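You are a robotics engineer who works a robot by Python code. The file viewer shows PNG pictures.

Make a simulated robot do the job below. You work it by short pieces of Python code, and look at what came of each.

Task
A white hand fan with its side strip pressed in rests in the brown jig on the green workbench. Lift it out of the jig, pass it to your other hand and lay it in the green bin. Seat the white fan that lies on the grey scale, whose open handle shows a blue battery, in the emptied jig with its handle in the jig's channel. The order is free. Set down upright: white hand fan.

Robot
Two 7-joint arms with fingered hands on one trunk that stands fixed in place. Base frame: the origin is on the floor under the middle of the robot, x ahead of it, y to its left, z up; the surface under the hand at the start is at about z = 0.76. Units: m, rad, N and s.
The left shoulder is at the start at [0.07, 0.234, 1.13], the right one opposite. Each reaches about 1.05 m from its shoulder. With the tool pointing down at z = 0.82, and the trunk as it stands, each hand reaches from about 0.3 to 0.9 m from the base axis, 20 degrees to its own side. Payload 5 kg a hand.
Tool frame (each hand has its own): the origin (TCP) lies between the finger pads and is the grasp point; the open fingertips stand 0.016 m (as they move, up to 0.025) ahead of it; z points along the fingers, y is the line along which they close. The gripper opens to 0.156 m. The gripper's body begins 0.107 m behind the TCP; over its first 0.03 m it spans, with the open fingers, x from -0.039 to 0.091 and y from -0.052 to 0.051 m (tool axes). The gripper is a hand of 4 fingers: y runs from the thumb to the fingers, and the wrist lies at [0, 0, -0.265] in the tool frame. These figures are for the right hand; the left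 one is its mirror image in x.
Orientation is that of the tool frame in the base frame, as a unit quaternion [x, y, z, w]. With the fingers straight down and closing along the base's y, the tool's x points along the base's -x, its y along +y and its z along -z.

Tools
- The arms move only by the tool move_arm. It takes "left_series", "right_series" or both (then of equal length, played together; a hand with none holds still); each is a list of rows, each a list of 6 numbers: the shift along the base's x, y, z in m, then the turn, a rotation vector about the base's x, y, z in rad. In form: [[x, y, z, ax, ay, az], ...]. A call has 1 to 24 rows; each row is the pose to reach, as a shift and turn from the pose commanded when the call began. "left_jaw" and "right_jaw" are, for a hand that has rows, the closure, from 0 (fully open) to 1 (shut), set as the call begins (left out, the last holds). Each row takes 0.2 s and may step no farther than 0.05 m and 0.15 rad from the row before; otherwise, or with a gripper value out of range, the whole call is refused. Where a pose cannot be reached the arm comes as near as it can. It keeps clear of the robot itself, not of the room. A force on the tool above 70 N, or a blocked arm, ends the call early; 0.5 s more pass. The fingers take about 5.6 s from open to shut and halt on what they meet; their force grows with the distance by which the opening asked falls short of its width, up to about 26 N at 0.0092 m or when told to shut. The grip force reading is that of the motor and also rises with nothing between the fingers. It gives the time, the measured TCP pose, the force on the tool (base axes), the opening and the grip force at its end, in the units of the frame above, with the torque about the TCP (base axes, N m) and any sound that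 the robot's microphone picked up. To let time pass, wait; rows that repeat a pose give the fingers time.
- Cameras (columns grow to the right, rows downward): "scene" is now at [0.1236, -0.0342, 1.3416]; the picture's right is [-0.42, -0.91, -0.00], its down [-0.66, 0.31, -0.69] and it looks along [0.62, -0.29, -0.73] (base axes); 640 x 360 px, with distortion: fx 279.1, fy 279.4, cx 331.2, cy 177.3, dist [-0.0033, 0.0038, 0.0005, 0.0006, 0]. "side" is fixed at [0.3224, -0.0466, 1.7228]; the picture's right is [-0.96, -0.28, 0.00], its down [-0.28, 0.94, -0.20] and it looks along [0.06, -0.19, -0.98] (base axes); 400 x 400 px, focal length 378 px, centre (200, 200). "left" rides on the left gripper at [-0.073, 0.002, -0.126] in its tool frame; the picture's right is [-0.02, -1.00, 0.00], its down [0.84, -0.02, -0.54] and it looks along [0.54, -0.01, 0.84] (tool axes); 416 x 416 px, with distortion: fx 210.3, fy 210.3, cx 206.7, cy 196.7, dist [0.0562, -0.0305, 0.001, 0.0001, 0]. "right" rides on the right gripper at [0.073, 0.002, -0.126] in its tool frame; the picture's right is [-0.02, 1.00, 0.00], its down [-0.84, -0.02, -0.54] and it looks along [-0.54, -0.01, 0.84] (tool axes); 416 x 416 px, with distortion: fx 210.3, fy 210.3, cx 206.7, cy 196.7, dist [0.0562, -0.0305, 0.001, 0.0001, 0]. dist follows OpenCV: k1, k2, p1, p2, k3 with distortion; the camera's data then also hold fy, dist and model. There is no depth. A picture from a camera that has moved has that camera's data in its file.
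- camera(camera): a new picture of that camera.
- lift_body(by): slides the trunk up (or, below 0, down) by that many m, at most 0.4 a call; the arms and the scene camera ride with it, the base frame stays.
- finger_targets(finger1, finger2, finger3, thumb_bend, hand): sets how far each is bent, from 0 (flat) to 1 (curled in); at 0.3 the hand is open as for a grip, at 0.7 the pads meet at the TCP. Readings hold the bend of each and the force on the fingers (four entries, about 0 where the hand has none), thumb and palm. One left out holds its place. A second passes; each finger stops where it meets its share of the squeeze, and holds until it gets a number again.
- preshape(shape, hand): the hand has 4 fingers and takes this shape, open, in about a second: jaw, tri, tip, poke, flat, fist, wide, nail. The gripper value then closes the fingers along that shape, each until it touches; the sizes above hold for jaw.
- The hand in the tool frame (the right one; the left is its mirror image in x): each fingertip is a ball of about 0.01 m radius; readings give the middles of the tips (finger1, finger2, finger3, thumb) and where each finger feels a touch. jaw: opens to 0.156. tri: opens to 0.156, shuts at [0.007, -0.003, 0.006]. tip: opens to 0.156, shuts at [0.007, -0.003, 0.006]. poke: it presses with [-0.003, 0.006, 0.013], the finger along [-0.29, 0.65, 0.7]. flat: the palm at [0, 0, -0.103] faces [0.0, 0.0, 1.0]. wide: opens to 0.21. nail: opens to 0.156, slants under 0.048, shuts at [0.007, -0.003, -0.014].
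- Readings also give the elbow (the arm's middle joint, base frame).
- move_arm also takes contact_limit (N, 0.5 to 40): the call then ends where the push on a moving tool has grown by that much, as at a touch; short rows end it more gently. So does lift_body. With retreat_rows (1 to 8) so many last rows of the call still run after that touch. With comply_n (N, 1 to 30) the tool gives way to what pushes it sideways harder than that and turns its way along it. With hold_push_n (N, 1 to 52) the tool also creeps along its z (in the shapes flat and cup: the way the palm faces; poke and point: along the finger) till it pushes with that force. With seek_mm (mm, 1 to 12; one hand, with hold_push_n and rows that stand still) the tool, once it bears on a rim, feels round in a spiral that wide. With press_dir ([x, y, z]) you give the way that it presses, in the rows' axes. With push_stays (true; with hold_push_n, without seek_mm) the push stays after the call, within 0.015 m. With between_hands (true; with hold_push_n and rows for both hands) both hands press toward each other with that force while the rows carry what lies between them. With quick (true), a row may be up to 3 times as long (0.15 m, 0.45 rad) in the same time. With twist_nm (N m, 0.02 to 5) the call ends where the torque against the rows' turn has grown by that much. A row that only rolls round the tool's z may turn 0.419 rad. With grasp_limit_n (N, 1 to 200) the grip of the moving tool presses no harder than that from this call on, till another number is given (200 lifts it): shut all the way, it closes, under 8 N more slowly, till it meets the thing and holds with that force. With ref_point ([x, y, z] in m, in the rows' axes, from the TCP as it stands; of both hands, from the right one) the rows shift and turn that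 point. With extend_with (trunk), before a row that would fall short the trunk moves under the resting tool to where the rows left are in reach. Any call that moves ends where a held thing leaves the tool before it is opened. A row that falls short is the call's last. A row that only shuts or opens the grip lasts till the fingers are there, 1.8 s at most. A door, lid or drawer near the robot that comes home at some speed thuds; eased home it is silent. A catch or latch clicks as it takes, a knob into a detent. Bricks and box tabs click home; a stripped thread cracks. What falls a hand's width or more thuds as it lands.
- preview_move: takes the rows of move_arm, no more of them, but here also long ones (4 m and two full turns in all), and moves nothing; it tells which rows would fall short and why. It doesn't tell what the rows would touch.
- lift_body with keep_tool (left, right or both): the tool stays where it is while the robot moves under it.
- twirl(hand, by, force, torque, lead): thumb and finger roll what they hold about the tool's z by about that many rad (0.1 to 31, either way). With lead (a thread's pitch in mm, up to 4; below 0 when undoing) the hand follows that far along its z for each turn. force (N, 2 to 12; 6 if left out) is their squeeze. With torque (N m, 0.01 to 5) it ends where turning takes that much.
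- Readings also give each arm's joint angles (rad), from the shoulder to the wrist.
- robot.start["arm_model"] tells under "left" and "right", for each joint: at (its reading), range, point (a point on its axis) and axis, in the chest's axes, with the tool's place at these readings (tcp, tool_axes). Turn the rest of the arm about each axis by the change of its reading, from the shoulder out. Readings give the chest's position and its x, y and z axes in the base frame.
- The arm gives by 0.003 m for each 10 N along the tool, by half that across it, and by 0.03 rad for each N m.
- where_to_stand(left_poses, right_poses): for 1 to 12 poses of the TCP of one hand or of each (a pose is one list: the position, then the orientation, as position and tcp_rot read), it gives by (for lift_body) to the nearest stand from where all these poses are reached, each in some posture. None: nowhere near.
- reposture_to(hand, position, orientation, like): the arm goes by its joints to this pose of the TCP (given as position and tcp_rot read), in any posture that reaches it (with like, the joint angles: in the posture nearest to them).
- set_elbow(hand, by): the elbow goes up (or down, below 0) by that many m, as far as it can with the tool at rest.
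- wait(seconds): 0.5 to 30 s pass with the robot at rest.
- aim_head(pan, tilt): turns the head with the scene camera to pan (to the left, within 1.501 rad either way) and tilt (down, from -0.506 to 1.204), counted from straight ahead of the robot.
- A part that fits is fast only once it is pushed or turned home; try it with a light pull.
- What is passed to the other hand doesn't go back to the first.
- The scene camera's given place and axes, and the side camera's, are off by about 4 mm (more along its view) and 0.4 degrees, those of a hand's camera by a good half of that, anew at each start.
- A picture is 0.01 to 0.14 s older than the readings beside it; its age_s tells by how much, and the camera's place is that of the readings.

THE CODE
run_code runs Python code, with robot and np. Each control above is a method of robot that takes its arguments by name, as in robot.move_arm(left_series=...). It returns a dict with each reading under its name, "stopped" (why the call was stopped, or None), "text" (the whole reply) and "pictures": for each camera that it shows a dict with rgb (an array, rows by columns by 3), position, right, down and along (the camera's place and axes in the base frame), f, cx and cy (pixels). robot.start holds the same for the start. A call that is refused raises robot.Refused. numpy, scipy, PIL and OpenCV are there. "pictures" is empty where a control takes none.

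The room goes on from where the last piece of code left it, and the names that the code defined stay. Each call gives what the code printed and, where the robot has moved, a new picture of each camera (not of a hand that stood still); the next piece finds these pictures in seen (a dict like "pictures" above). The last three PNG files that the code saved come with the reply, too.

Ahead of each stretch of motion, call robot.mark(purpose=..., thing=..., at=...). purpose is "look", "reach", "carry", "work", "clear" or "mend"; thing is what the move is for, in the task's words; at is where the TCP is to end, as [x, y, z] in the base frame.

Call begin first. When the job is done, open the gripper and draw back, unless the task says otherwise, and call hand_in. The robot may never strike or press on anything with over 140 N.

Request:
begin()

```text
The code runs in /workdir/runs/start0.
t: 0.0
left_position: [0.6169, 0.0286, 0.9798]
left_tcp_rot: [0.0, 1.0, 0.0, 0.0]
left_wrist_force: [-0.3, -0.3, 0.0]
left_ft_torque: [0.03, -0.02, -0.01]
left_width: 0.1562
left_grasp_force: 0.1
left_shape: jaw
left_bend: [0.3, 0.3, 0.3, 0.3]
left_finger forces: [0.0, 0.0, 0.0, 0.0, 0.0, 0.0]
left_fingertips: [[-0.021, 0.0879, 0.0057], [0.0222, 0.0885, 0.0067], [0.0216, -0.0878, 0.006], [-0.0224, -0.0881, 0.006]]
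left_joint angles: [1.56, 0.496, -1.295, 1.417, -1.621, 1.838, -0.658]
left_elbow: [0.3926, 0.3747, 1.136]
right_position: [0.5305, -0.477, 1.0294]
right_tcp_rot: [0.0, 1.0, 0.0, 0.0]
right_wrist_force: [-0.3, 0.2, 0.1]
right_ft_torque: [-0.02, -0.06, 0.0]
right_width: 0.156
right_grasp_force: 0.0
right_shape: jaw
right_bend: [0.3, 0.3, 0.3, 0.3]
right_finger forces: [0.0, 0.0, 0.0, 0.1, 0.1, 0.1]
right_fingertips: [[0.0216, 0.0872, 0.0062], [-0.0219, 0.0873, 0.0062], [-0.0225, -0.0868, 0.0058], [0.0223, -0.0874, 0.0061]]
right_joint angles: [-0.038, 2.087, 0.012, 1.627, -1.056, 1.515, 1.627]
right_elbow: [0.1107, -0.5397, 1.2989]
trunk travel left (down, up): [-0.515, 0.425]
chest position: [0.0006, -0.0005, 1.1282]
chest axes: [[1.0, 0.0, -0.0002], [0.0, 1.0, 0.0002], [0.0002, -0.0002, 1.0]]
head pan, tilt: [-0.435, 0.812]
at 0 s; pictures: scene, right, left, side
```

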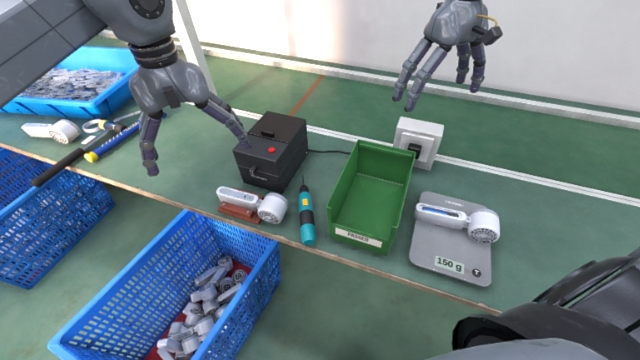

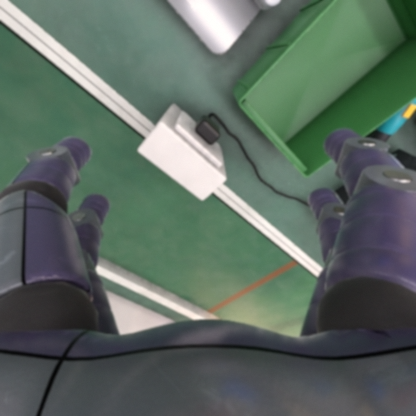

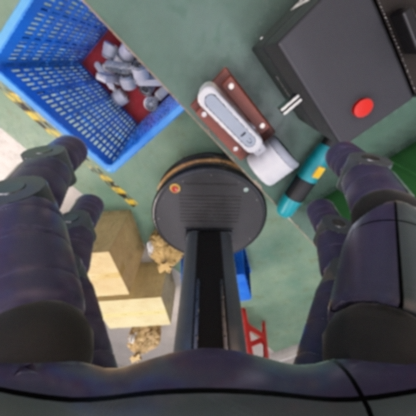

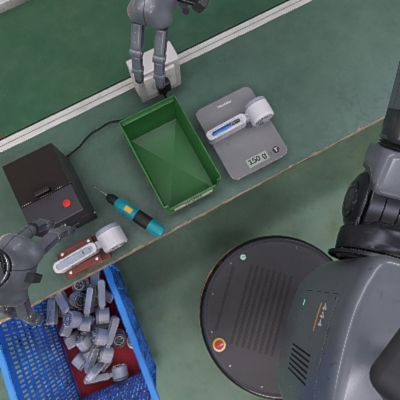

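```python
import cv2, json
from PIL import Image
S=robot.start
print(S.keys())
for k,p in S['pictures'].items():
    print(k,{a:(b if a!='rgb' else b.shape) for a,b in p.items()})
print(S['arm_model'])
P0=S['pictures']
def crop(p,box,s,name):
    im=Image.fromarray(p['rgb']).crop(box); im=im.resize((im.width*s,im.height*s),Image.BICUBIC); im.save(name)
crop(P0['scene'],(200,160,330,260),8,'a.png')
crop(P0['side'],(40,200,150,300),9,'b.png')
crop(P0['left'],(180,50,330,220),6,'c.png')
```

```text
dict_keys(['stopped', 'text', 't', 'left_position', 'left_tcp_rot', 'left_wrist_force', 'left_ft_torque', 'left_width', 'left_grasp_force', 'left_shape', 'left_bend', 'left_finger forces', 'left_fingertips', 'left_joint angles', 'left_elbow', 'right_position', 'right_tcp_rot', 'right_wrist_force', 'right_ft_torque', 'right_width', 'right_grasp_force', 'right_shape', 'right_bend', 'right_finger forces', 'right_fingertips', 'right_joint angles', 'right_elbow', 'trunk travel left (down, up)', 'chest position', 'chest axes', 'head pan, tilt', 'pictures', 'arm_model'])
scene {'position': array([ 0.1236, -0.0342,  1.3416]), 'right': array([-4.205e-01, -9.073e-01, -1.000e-04]), 'down': array([-0.6585,  0.3053, -0.6879]), 'along': array([ 0.6241, -0.2892, -0.7258]), 'f': 279.1, 'cx': 331.2, 'cy': 177.3, 'fy': 279.4, 'dist': array([-0.0033,  0.0038,  0.0005,  0.0006,  0.    ]), 'model': 'radial', 'age_s': 0.029, 'rgb': (360, 640, 3)}
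right {'position': array([ 0.4568, -0.4743,  1.1543]), 'right': array([ 0.0234,  0.9997, -0.0014]), 'down': array([ 0.8392, -0.0189,  0.5435]), 'along': array([ 0.5433, -0.0139, -0.8394]), 'f': 210.3, 'cx': 206.7, 'cy': 196.7, 'fy': 210.3, 'dist': array([ 0.0562, -0.0305,  0.001 ,  0.0001,  0.    ]), 'model': 'radial', 'age_s': 0.024, 'rgb': (416, 416, 3)}
left {'position': array([0.6889, 0.0298, 1.1051]), 'right': array([ 2.330e-02, -9.997e-01,  2.000e-04]), 'down': array([-0.8387, -0.0194,  0.5441]), 'along': array([-0.544 , -0.0128, -0.839 ]), 'f': 210.3, 'cx': 206.7, 'cy': 196.7, 'fy': 210.3, 'dist': array([ 0.0562, -0.0305,  0.001 ,  0.0001,  0.    ]), 'model': 'radial', 'age_s': 0.027, 'rgb': (416, 416, 3)}
side {'position': array([ 0.3224, -0.0466,  1.7228]), 'right': array([-0.959 , -0.2833,  0.    ]), 'down': array([-0.2775,  0.9397, -0.1999]), 'along': array([ 0.0566, -0.1917, -0.9798]), 'f': 378.0, 'cx': 200.0, 'cy': 200.0, 'age_s': 0.029, 'rgb': (400, 400, 3)}
{'left': {'at': [1.5612, 0.49567, -1.29521, 1.41651, -1.62211, 1.83731, -0.65816], 'range': [[-1.15192, 2.96706], [-0.40143, 2.56563], [-2.56563, 2.56563], [0.03491, 2.51327], [-2.86234, 2.86234], [-2.00713, 2.00713], [-3.00197, 3.00197]], 'point': [[0.0698, 0.1572, 0.0001], [0.0698, 0.2338, 0.0001], [0.1625, 0.2839, -0.0008], [0.394, 0.3731, 0.0059], [0.5, 0.2896, 0.0399], [0.6159, 0.0288, 0.1156], [0.6159, 0.0288, 0.0606]], 'axis': [[0.0, -1.0, 0.0002], [0.0095, 0.0002, 1.0], [-0.8796, -0.4757, 0.0084], [0.1203, -0.2395, -0.9634], [-0.59, 0.7632, -0.2634], [0.7912, 0.6116, -0.0001], [0.0, 0.0001, 1.0]], 'slides': [False, False, False, False, False, False, False], 'tcp': [0.6159, 0.0288, -0.149], 'tool_axes': [[-1.0, 0.0, 0.0], [0.0, 1.0, -0.0001], [0.0, -0.0001, -1.0]]}, 'right': {'at': [-0.0391, 2.08741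, 0.01239, 1.627, -1.05627, 1.51495, 1.62595], 'range': [[-1.15192, 2.96706], [-0.40143, 2.56563], [-2.56563, 2.56563], [0.03491, 2.51327], [-2.86234, 2.86234], [-2.00713, 2.00713], [-3.00197, 3.00197]], 'point': [[0.0698, -0.1568, 0.0001], [0.0698, -0.2334, 0.0001], [0.0718, -0.3251, 0.0522], [0.1094, -0.5387, 0.1727], [0.2467, -0.5598, 0.1813], [0.5294, -0.4762, 0.1653], [0.5294, -0.4762, 0.1103]], 'axis': [[0.0, -1.0, 0.0002], [-0.9992, 0.0, 0.0389], [0.0192, -0.8694, 0.4937], [0.0214, 0.494, 0.8692], [0.9969, 0.0549, -0.0557], [-0.055, 0.9985, 0.0], [0.0002, 0.0, -1.0]], 'slides': [False, False, False, False, False, False, False], 'tcp': [0.5295, -0.4763, -0.0994], 'tool_axes': [[-1.0, 0.0001, -0.0002], [0.0001, 1.0, 0.0], [0.0002, 0.0, -1.0]]}}
at 0 s; pictures: a.png, b.png, c.png
```

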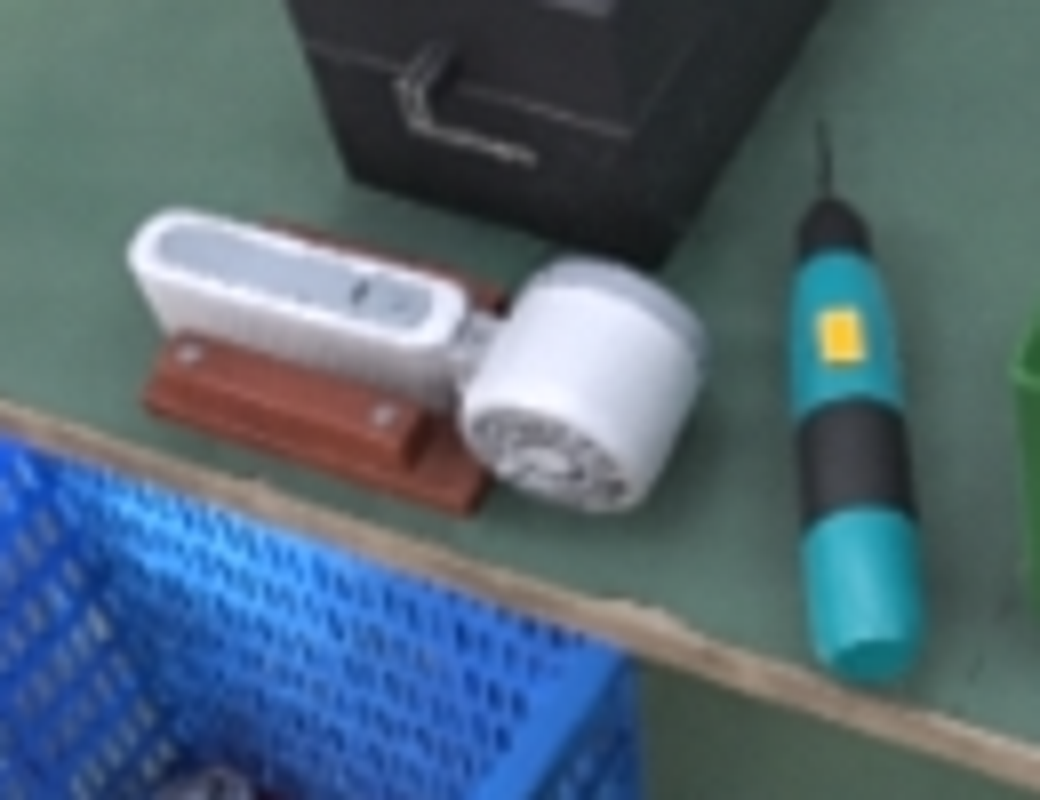

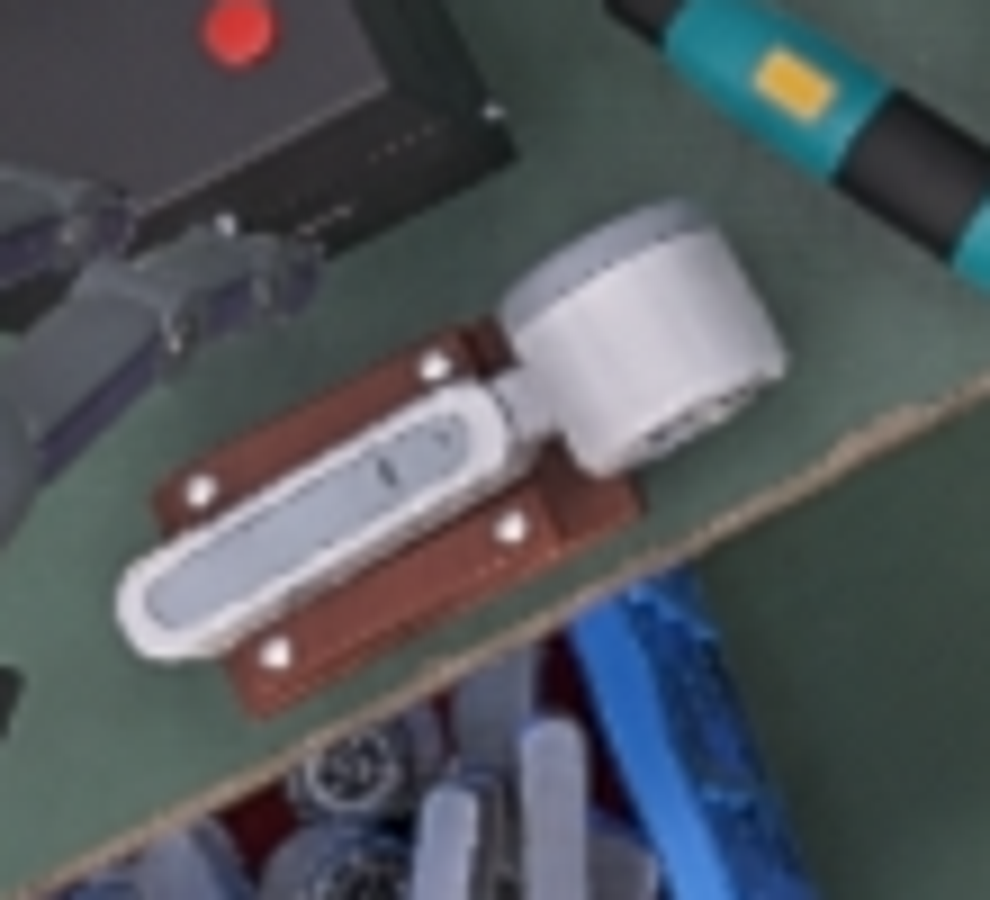

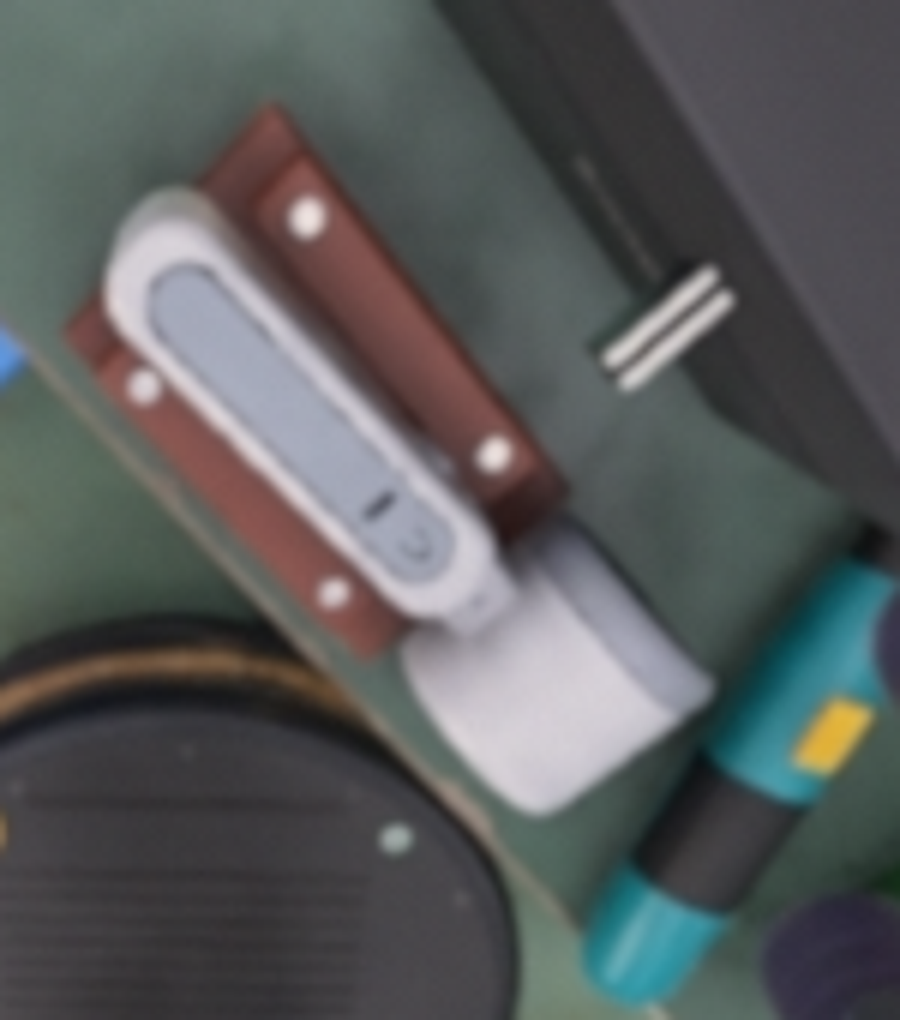

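```python
crop(P0['scene'],(310,110,520,300),5,'a.png')
crop(P0['side'],(110,70,300,230),6,'b.png')
crop(P0['right'],(140,0,416,210),4,'c.png')
```

```text
at 0 s; pictures: a.png, b.png, c.png
```

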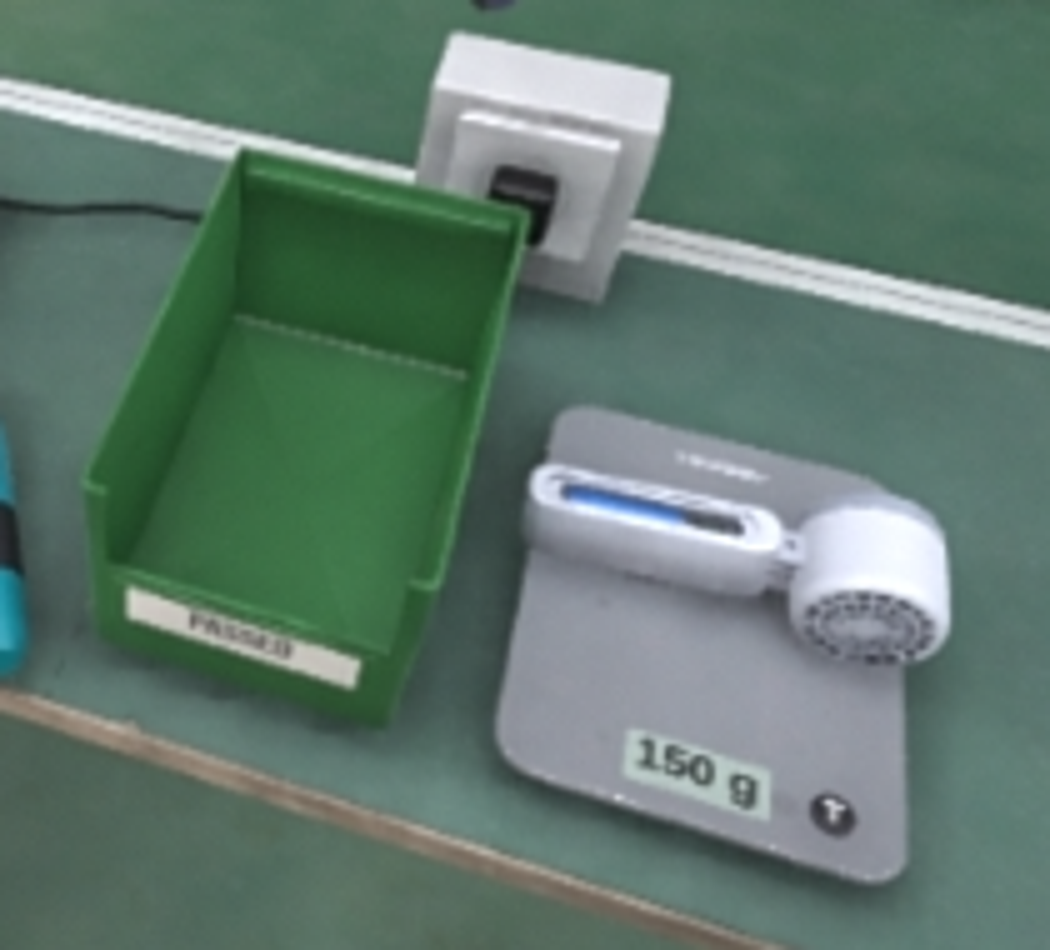

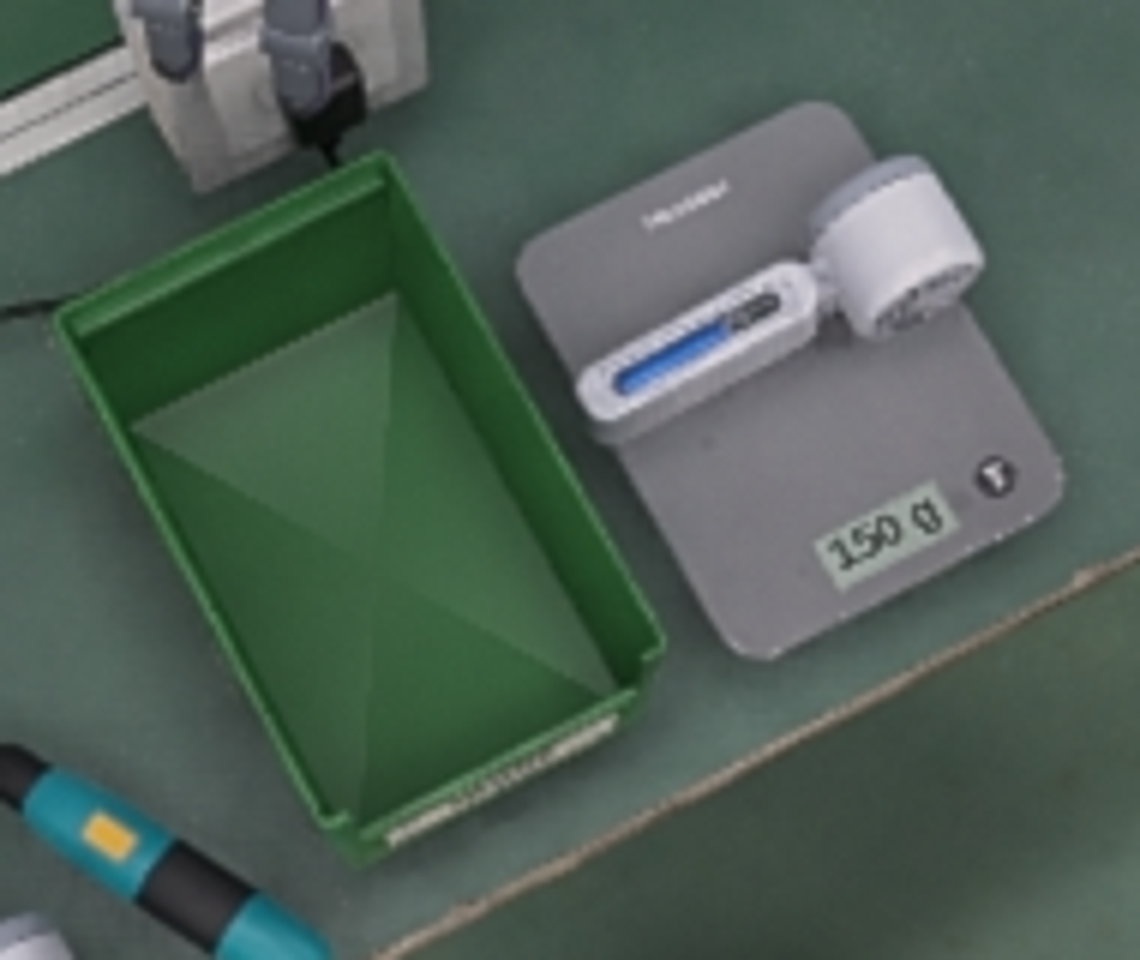

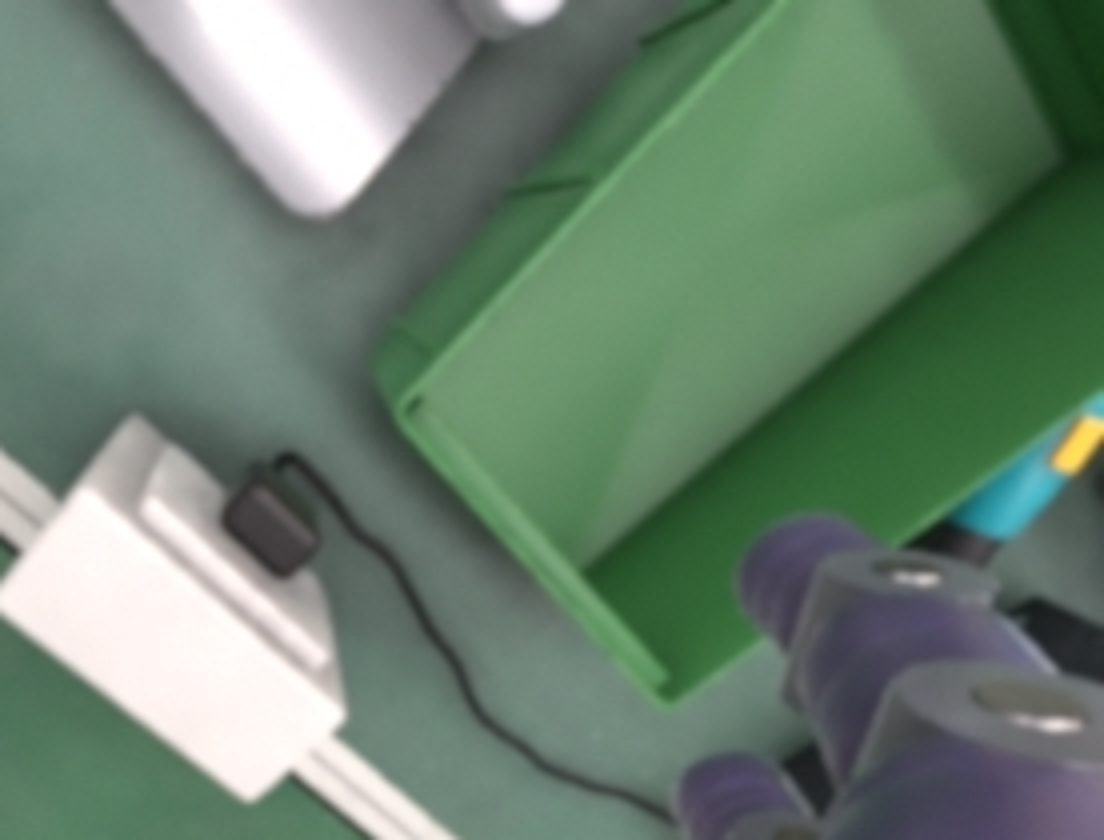

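```python
from scipy.spatial.transform import Rotation as Rot
from scipy.optimize import least_squares
np.set_printoptions(precision=4,suppress=True,linewidth=160)
def Kof(p): return np.array([[p['f'],0,p['cx']],[0,p.get('fy',p['f']),p['cy']],[0,0,1.]])
def Rof(p): return np.array([p['right'],p['down'],p['along']])
def ray(p,uv):
    d=np.array(p.get('dist',np.zeros(5)),float)
    n=cv2.undistortPoints(np.array([[uv]],float),Kof(p),d)[0,0]
    v=Rof(p).T@np.array([n[0],n[1],1]); return np.array(p['position']),v/np.linalg.norm(v)
def proj(p,X):
    X=np.atleast_2d(X); Y=(X-p['position'])@Rof(p).T
    d=np.array(p.get('dist',np.zeros(5)),float)
    return cv2.projectPoints(Y,np.zeros(3),np.zeros(3),Kof(p),d)[0][:,0]
def onz(p,uv,z):
    o,v=ray(p,uv); return o+v*(z-o[2])/v[2]
def tri(obs):
    A=np.zeros((3,3));b=np.zeros(3)
    for p,uv in obs:
        o,v=ray(p,uv);M=np.eye(3)-np.outer(v,v);A+=M;b+=M@o
    X=np.linalg.solve(A,b)
    r=least_squares(lambda X:np.concatenate([proj(p,X)[0]-uv for p,uv in obs]),X)
    return r.x,np.round(r.fun,1)
def mk(p,x0,y0,s): return lambda u,v:(p,np.array([x0+u/s,y0+v/s]))
sc=mk(P0['scene'],200,160,8); sd=mk(P0['side'],40,200,9); lf=mk(P0['left'],180,50,6)
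sc2=mk(P0['scene'],310,110,5); sd2=mk(P0['side'],110,70,6); rt=mk(P0['right'],140,0,4)
pts={
'screw near-tail':[sc(188,352),sd(276,655),lf(145,386)],
'screw near-head':[sc(384,414),sd(511,528),lf(333,593)],
'screw far-tail':[sd(200,491),lf(307,217)],
'screw far-head':[sd(434,367),lf(493,454)],
'usb':[sc(360,293),sd(387,472),lf(379,507)],
'strip tail':[sc(157,240),sd(148,611),lf(163,275)],
'strip head':[sc(432,311),sd(470,428),lf(443,572)],
'red button':[(P0['scene'],np.array([272,150])),sd(240,30),(P0['left'],np.array([364,108]))],
'bin far L top':[sc2(240,148),sd2(55,315),rt(668,705)],
'bin far R top':[sc2(528,210),sd2(385,152),rt(396,412)],
'bin near L top':[sc2(86,483),sd2(326,826)],
'bin near R top':[sc2(438,586),sd2(664,646)],
'bin floor far L':[sc2(234,318),sd2(132,429),rt(582,570)],
'bin floor far R':[sc2(468,376),sd2(395,294)],
'bin floor near L':[sd2(355,830),rt(1062,155)],
'lip L':[sc2(108,567),sd2(360,832)],
'lip R':[sc2(392,652),sd2(634,692)],
'T':[sc2(833,813),sd2(995,476)],
'batt blue end head':[sc2(686,517),sd2(728,328)],
'fan2 opening tail':[sc2(560,489),sd2(614,387)],
'fan2 opening head':[sc2(745,527),sd2(780,298)],
'fan2 top tail':[sc2(531,481),sd2(582,404)],
'fan2 top head':[sc2(783,535),sd2(812,277)],
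'logo':[sc2(720,466),sd2(685,204)],
}
X={}
for k,o in pts.items():
    X[k],e=tri(o); print(k,X[k],e)
```

```text
screw near-tail [0.6245 0.0311 0.7938] [-1.1  0.3  0.2 -0.3  0.5 -0.1]
screw near-head [ 0.5755 -0.0182  0.7932] [-1.2  0.5  0.2 -0.2  0.7 -0.1]
screw far-tail [ 0.6596 -0.0029  0.7936] [ 0.   0.1  0.1 -0. ]
screw far-head [ 0.6104 -0.0523  0.7927] [ 0.   0.2  0.1 -0. ]
usb [ 0.6045 -0.0229  0.8168] [-1.2  0.4  0.4  0.1  0.7 -0.2]
strip tail [0.6512 0.028  0.819 ] [-0.8 -0.1  0.6 -0.1  0.2 -0.2]
strip head [ 0.5889 -0.0404  0.8149] [-1.4  0.8  0.1 -0.1  0.8 -0. ]
red button [ 0.6529 -0.1175  0.8925] [-1.   0.6  0.7  0.1  0.4 -0.1]
bin far L top [ 0.6028 -0.3347  0.8849] [0.9 1.4 1.5 0.8 0.1 1.9]
bin far R top [ 0.5009 -0.4378  0.8885] [ 0.7  0.7  0.6 -0.2  0.4  0.6]
bin near L top [ 0.442  -0.1715  0.8892] [-0.5  0.1  0.3 -0.5]
bin near R top [ 0.3398 -0.2731  0.8907] [-0.3  0.   0.2 -0.2]
bin floor far L [ 0.591  -0.3326  0.7737] [0.6 0.8 1.3 0.4 0.2 1.5]
bin floor far R [ 0.5019 -0.4267  0.774 ] [-0.2  0.   0.1 -0.1]
bin floor near L [ 0.4411 -0.1899  0.775 ] [2.1 0.3 0.2 1.1]
lip L [ 0.4369 -0.1804  0.8309] [ 0. -0. -0.  0.]
lip R [ 0.3472 -0.2664  0.8362] [-0.4  0.   0.3 -0.3]
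T [ 0.2269 -0.4117  0.7912] [ 0.4  0.  -0.4  0.3]
batt blue end head [ 0.3534 -0.4297  0.8277] [ 0.1 -0.  -0.1  0. ]
fan2 opening tail [ 0.3929 -0.3924  0.822 ] [ 0.4 -0.  -0.3  0.3]
fan2 opening head [ 0.3361 -0.4467  0.8319] [ 0.1 -0.  -0.2  0.1]
fan2 top tail [ 0.4032 -0.3827  0.8212] [-0.1  0.   0.  -0. ]
fan2 top head [ 0.3259 -0.4597  0.8312] [ 0.2 -0.  -0.2  0.2]
logo [ 0.3889 -0.4978  0.7874] [ 0.1 -0.  -0.1  0.1]
at 0 s; pictures: none, as the robot has not moved
```

```python
crop(P0['scene'],(100,0,290,190),5,'a.png')
crop(P0['scene'],(380,0,520,125),7,'b.png')
crop(P0['side'],(0,130,130,340),5,'c.png')
```

```text
at 0 s; pictures: a.png, b.png, c.png
```

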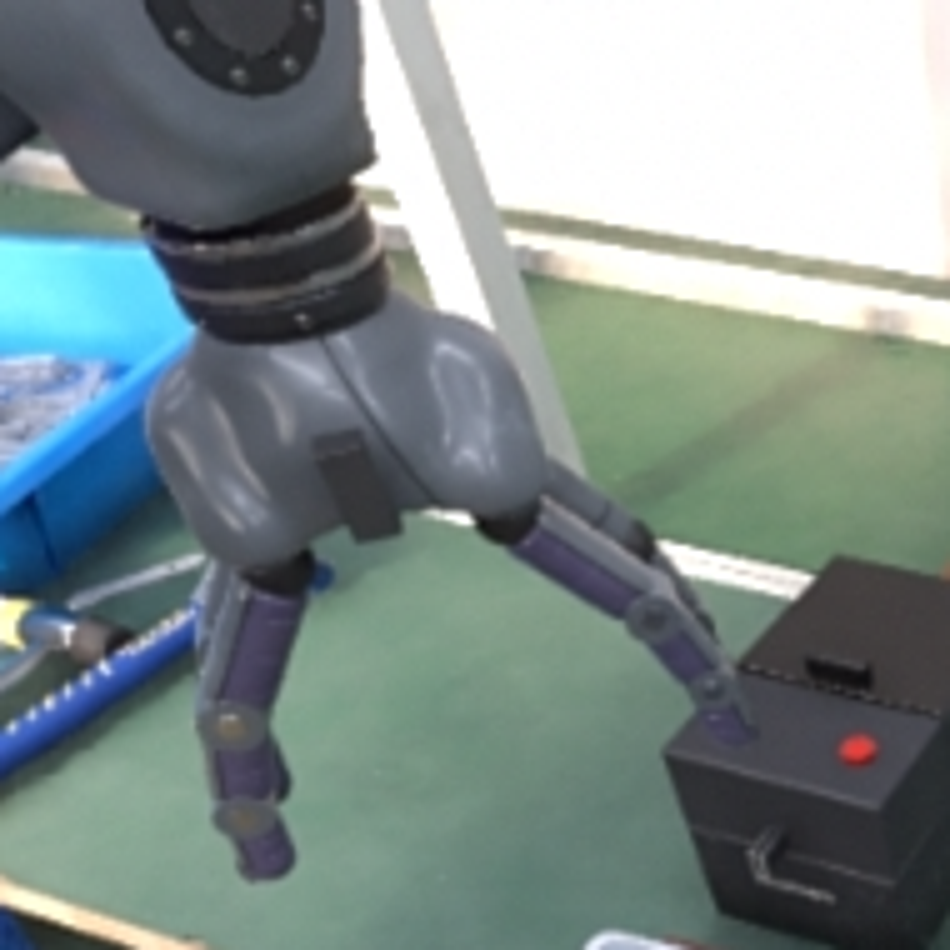

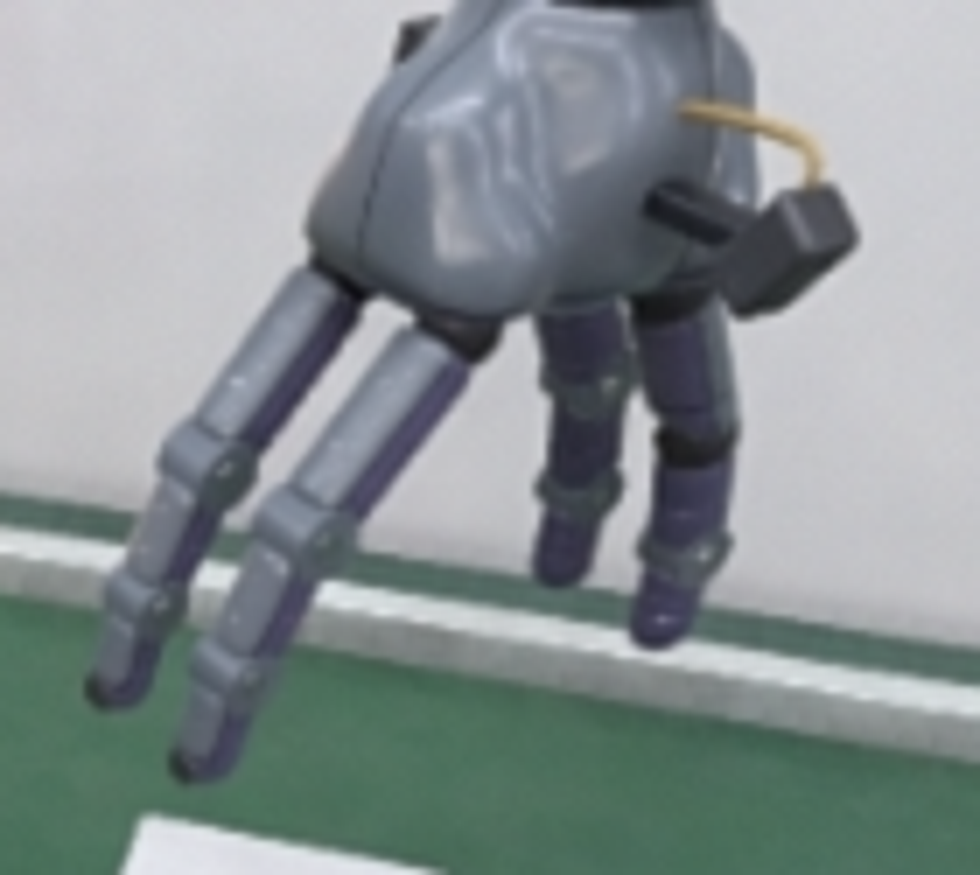

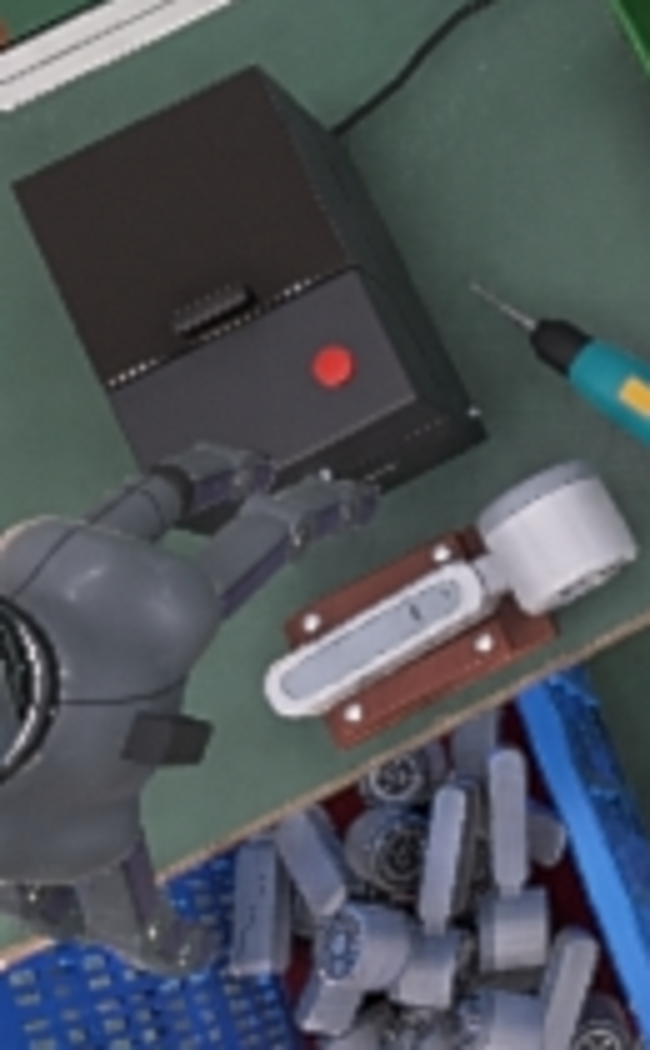

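```python
def onplane(p,uv,X0,n):
    o,v=ray(p,uv); return o+v*((X0-o)@n)/(v@n)
s3=mk(P0['scene'],100,0,5)
L0=np.array(S['left_position']); RL0=Rot.from_quat(S['left_tcp_rot'])
for name,(u,v),xx in [('base+',(277,565),0.022),('pip+',(230,724),0.034),('dip+',(243,820),0.033),('tip+',(266,856),0.022),('base-',(505,512),0.022),('pip-',(652,616),0.034),('dip-',(711,688),0.033),('tip-',(733,722),0.022)]:
    Xw=onplane(*s3(u,v),L0+np.array([-xx,0,0]),np.array([1.,0,0])); print(name,RL0.inv().apply(Xw-L0))
# bench frame
J=np.mean([X[k] for k in X if k.startswith('screw')],0); 
U=(X['screw near-tail']+X['screw far-tail']-X['screw near-head']-X['screw far-head']);U[2]=0;U/=np.linalg.norm(U)
V=np.array([U[1],-U[0],0]); Z=np.array([0,0,1.])
print(J,U,V,np.degrees(np.arctan2(U[1],U[0])))
def B(x): return np.array([(x-J)@U,(x-J)@V,x[2]])
sd3=mk(P0['side'],0,130,5)
pts2={
'box top front R':[s3(878,808),sd3(414,399),(P0['left'],np.array([340,143]))],
'box top front L':[s3(665,750),(P0['left'],np.array([278,43]))],
'box bot front R':[sc(655,272),sd(518,157)],
'box bot front L':[sc(352,180),(P0['left'],np.array([252,50]))],
'rail tip':[sc(410,85),lf(615,375)],
'rail root':[sc(440,45),lf(725,283)],
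'plate near head top':[sc(474,492),sd(640,510),lf(368,660)],
'plate near tail top':[sc(142,392),sd(255,718),lf(66,330)],
}
for k,o in pts2.items():
    X[k],e=tri(o); print(k,X[k],e)
for k in X: print(k,B(X[k]))
```

```text
base+ [ 0.022   0.0336 -0.1052]
pip+ [ 0.034   0.0676 -0.0595]
dip+ [ 0.033   0.081  -0.0194]
tip+ [0.022  0.0846 0.0073]
base- [ 0.022  -0.0378 -0.1062]
pip- [ 0.034  -0.0731 -0.0608]
dip- [ 0.033  -0.086  -0.0226]
tip- [ 0.022  -0.0912  0.0046]
[ 0.6175 -0.0106  0.7933] [0.7054 0.7088 0.    ] [ 0.7088 -0.7054  0.    ] 45.134261603476084
box top front R [ 0.6167 -0.1138  0.884 ] [-1.3  1.3  0.3  0.4  0.8 -0.1]
box top front L [ 0.7004 -0.0298  0.8854] [-1.4  1.1  0.6 -0. ]
box bot front R [ 0.615  -0.1161  0.7699] [-0.2  0.1  0.1 -0.2]
box bot front L [ 0.6988 -0.0298  0.7683] [-1.4  0.9  0.8 -0. ]
rail tip [ 0.641  -0.0558  0.8572] [-1.1  0.9  0.6 -0. ]
rail root [ 0.6564 -0.0712  0.8568] [-0.2  0.2  0.1  0. ]
plate near head top [ 0.5492 -0.0336  0.7743] [-2.   1.2 -0.1 -0.8  1.1  0.1]
plate near tail top [0.6323 0.0503 0.773 ] [-1.3  0.8 -0.3 -0.5  0.7  0.1]
screw near-tail [ 0.0345 -0.0245  0.7938]
screw near-head [-0.0351 -0.0244  0.7932]
screw far-tail [0.0351 0.0245 0.7936]
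screw far-head [-0.0345  0.0244  0.7927]
usb [-0.0179 -0.0004  0.8168]
strip tail [ 0.0512 -0.0034  0.819 ]
strip head [-0.0413  0.0008  0.8149]
red button [-0.0508  0.1005  0.8925]
bin far L top [-0.2401  0.2183  0.8849]
bin far R top [-0.385   0.2187  0.8885]
bin near L top [-0.2379 -0.0108  0.8892]
bin near R top [-0.3819 -0.0117  0.8907]
bin floor far L [-0.2469  0.2084  0.7737]
bin floor far R [-0.3764  0.2116  0.774 ]
bin floor near L [-0.2515  0.0015  0.775 ]
lip L [-0.2477 -0.0082  0.8309]
lip R [-0.372  -0.0111  0.8362]
T [-0.5598  0.0062  0.7912]
batt blue end head [-0.4833  0.1085  0.8277]
fan2 opening tail [-0.429   0.1102  0.822 ]
fan2 opening head [-0.5076  0.1083  0.8319]
fan2 top tail [-0.4149  0.1106  0.8212]
fan2 top head [-0.524   0.1102  0.8312]
logo [-0.5065  0.1817  0.7874]
box top front R [-0.0737  0.0723  0.884 ]
box top front L [0.0449 0.0723 0.8854]
box bot front R [-0.0765  0.0727  0.7699]
box bot front L [0.0437 0.0712 0.7683]
rail tip [-0.0155  0.0485  0.8572]
rail root [-0.0155  0.0703  0.8568]
plate near head top [-0.0645 -0.0321  0.7743]
plate near tail top [ 0.0536 -0.0325  0.773 ]
at 0 s; pictures: none, as the robot has not moved
```

```python
from PIL import ImageDraw
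def W(u,v,z): return np.array([J[0],J[1],0])+np.multiply.outer(u,U)+np.multiply.outer(v,V)+np.multiply.outer(z,Z)
def ortho(p,u0,u1,v0,v1,z,res=0.0004,grid=0.01,gain=1.):
    us=np.arange(u1,u0,-res); vs=np.arange(v1,v0,-res)
    uu,vv=np.meshgrid(us,vs)
    Xs=W(uu.ravel(),vv.ravel(),np.full(uu.size,z))
    q=(proj(p,Xs)-0.5).astype(np.float32).reshape(*uu.shape,2)
    a=cv2.remap(p['rgb'],q[...,0],q[...,1],cv2.INTER_CUBIC)
    im=Image.fromarray(np.clip(a*gain,0,255).astype(np.uint8)); d=ImageDraw.Draw(im)
    for u in np.arange(np.ceil(u0/grid),u1/grid)*grid:
        x=(u1-u)/res
        for v in np.arange(np.ceil(v0/grid),v1/grid)*grid:
            y=(v1-v)/res; d.ellipse([x-1,y-1,x+1,y+1],fill=(255,255,0))
        if round(u/grid)%2==0: d.text((x-8,0),'%d'%round(u*1000),fill=(255,80,80))
    for v in np.arange(np.ceil(v0/grid),v1/grid)*grid:
        if round(v/grid)%2==0: d.text((0,(v1-v)/res-5),'%d'%round(v*1000),fill=(255,80,80))
    return im
def hcat(ims,name):
    w=sum(i.width for i in ims);h=max(i.height for i in ims);o=Image.new('RGB',(w,h));x=0
    for i in ims:o.paste(i,(x,0));x+=i.width
    o.save(name)
hcat([ortho(P0[c],-0.40,-0.22,-0.03,0.24,0.889,res=0.00033,gain=1.4) for c in('scene','side','right')],'a.png')
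hcat([ortho(P0[c],-0.14,0.08,-0.06,0.09,0.797,res=0.0003) for c in('side','left')],'b.png')
hcat([ortho(P0[c],-0.14,0.08,-0.06,0.09,0.817,res=0.0003) for c in('side','left')],'c.png')
```

```text
at 0 s; pictures: a.png, b.png, c.png
```

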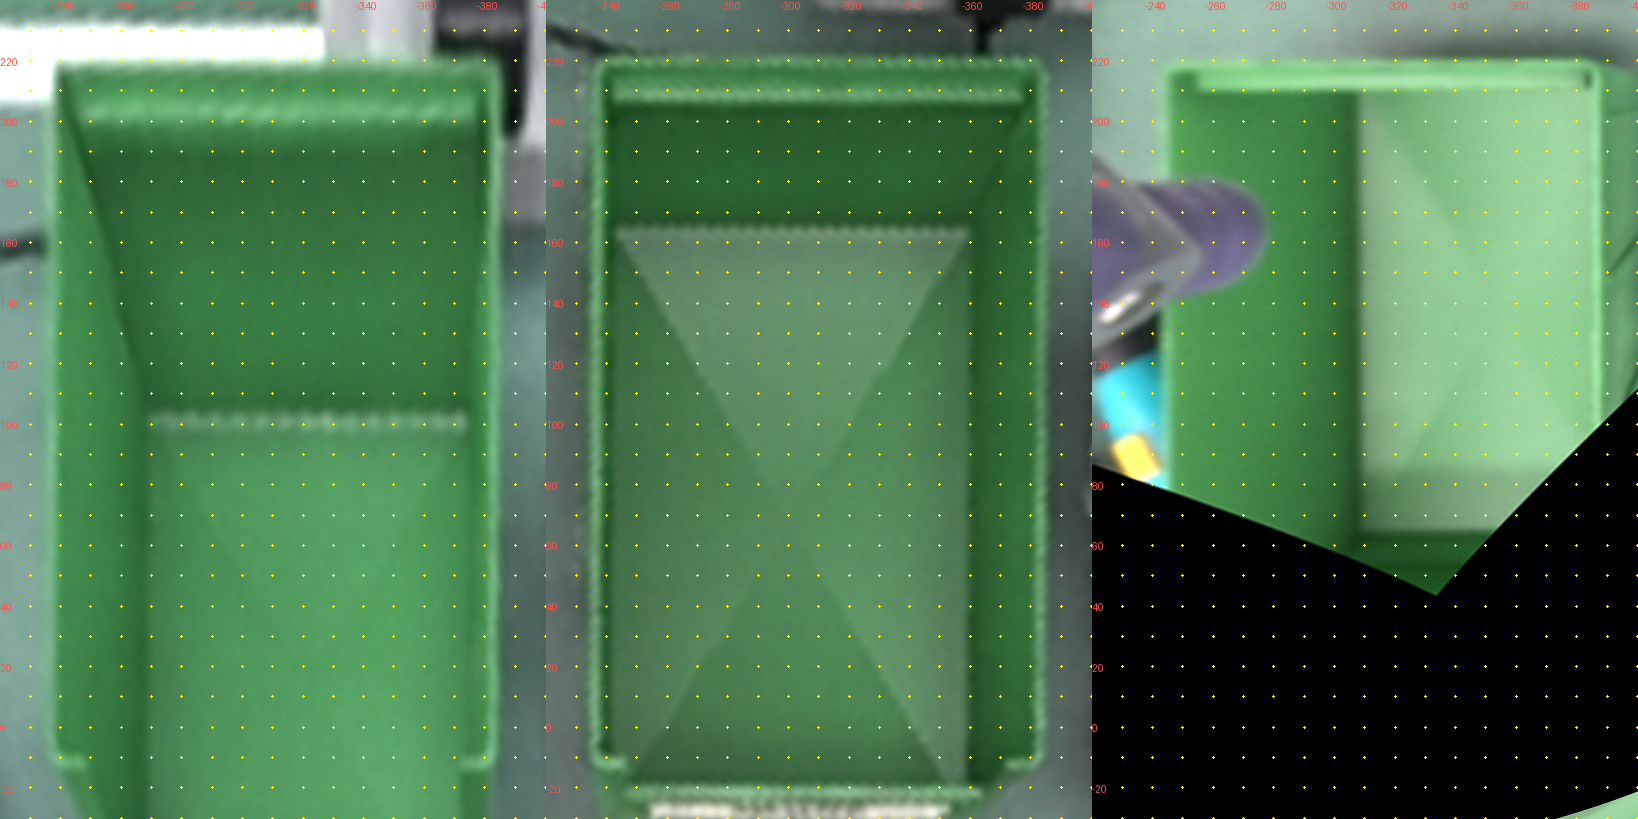

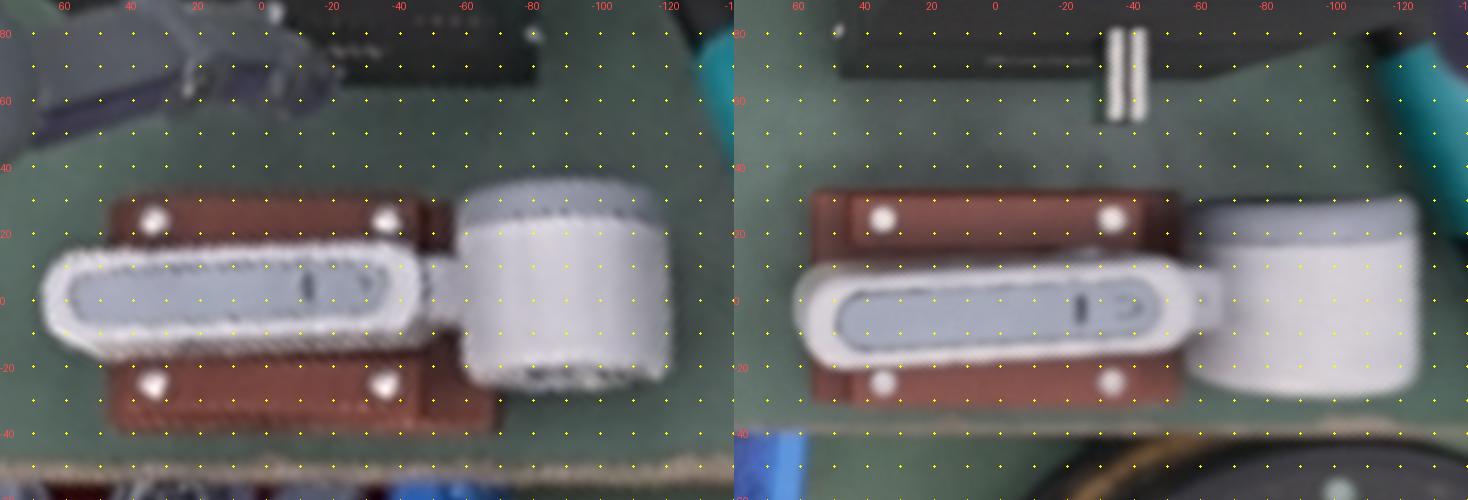

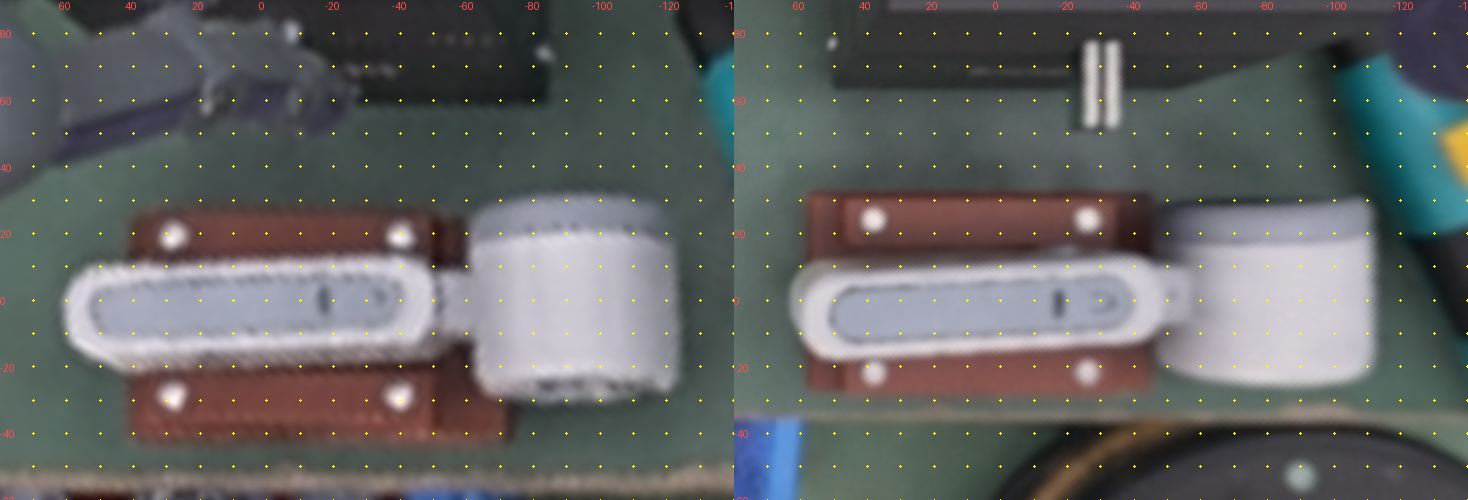

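```python
# fan frame: origin on the handle's midline at the head's axis, x to the tail, y = -front, z = strip side
def fanR(yaw,pitch,roll=0): return Rot.from_euler('ZYX',[yaw,pitch,roll],degrees=True)
FM=dict(r=0.031,yr=0.027,yf=-0.028,x0=0.040,x1=0.152,t=0.0135,h=0.02)
def fan_lines(m=FM):
    a=np.linspace(0,2*np.pi,49);L=[]
    for y,r in((m['yr'],m['r']-0.003),(m['yr']-0.004,m['r']),(m['yf'],m['r'])):
        L.append(np.c_[r*np.cos(a),np.full_like(a,y),r*np.sin(a)])
    b=np.linspace(-np.pi/2,np.pi/2,13);t=m['t']
    s=np.r_[np.c_[m['x1']-t+t*np.cos(b),t*np.sin(b)],np.c_[m['x0']+t-t*np.cos(b),-t*np.sin(b)]];s=np.r_[s,s[:1]]
    for z in(m['h']-0.002,-m['h']+0.002): L.append(np.c_[s,np.full(len(s),z)])
    return L
def overlay(p,box,s,lines,name=None,pts=(),gain=1.):
    im=Image.fromarray(np.clip(p['rgb']*gain,0,255).astype(np.uint8)).crop(box); im=im.resize((int(im.width*s),int(im.height*s)),Image.BICUBIC); d=ImageDraw.Draw(im)
    for l in lines:
        q=(proj(p,l)-box[:2])*s; d.line([tuple(x) for x in q],fill=(255,0,0),width=1)
    for x in pts:
        q=(proj(p,x)[0]-box[:2])*s; d.ellipse([q[0]-3,q[1]-3,q[0]+3,q[1]+3],outline=(255,255,0))
    if name: im.save(name)
    return im
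def fanL(c,R,m=FM): return [R.apply(l)+c for l in fan_lines(m)]
YJ=np.degrees(np.arctan2(U[1],U[0]))
H1=W(-0.091,0.003,0.795);R1=fanR(YJ+2.5,-1.0)
overlay(P0['scene'],(210,175,300,235),11,fanL(H1,R1),'a.png')
overlay(P0['side'],(45,215,135,285),11,fanL(H1,R1),'b.png')
overlay(P0['left'],(185,65,310,195),8,fanL(H1,R1),'c.png')
def toolR(Rf,tilt):
    t=np.radians(tilt)
    x=np.array([-np.cos(t),0,-np.sin(t)]);z=np.array([np.sin(t),0,-np.cos(t)])
    return Rf*Rot.from_matrix(np.c_[x,np.cross(z,x),z])
def pose(p,R): return list(map(float,p))+list(map(float,R.as_quat()))
Rg=toolR(fanR(YJ+2.5,0),18)
print(robot.where_to_stand(right_poses=[pose(W(-0.095,0.003,0.808),Rg),pose(W(-0.17,-0.02,0.96),Rg),pose(W(-0.57,0.11,0.83),Rg)],
  left_poses=[pose(W(-0.06,-0.02,0.96),toolR(fanR(YJ,0),0)),pose(W(-0.312,0.15,0.80),toolR(fanR(YJ-90,5),0)),pose(W(-0.312,0.15,0.97),toolR(fanR(YJ-90,5),0))])['text'])
```

```text
by: None
at 0 s; pictures: scene, side, a.png, b.png, c.png
```

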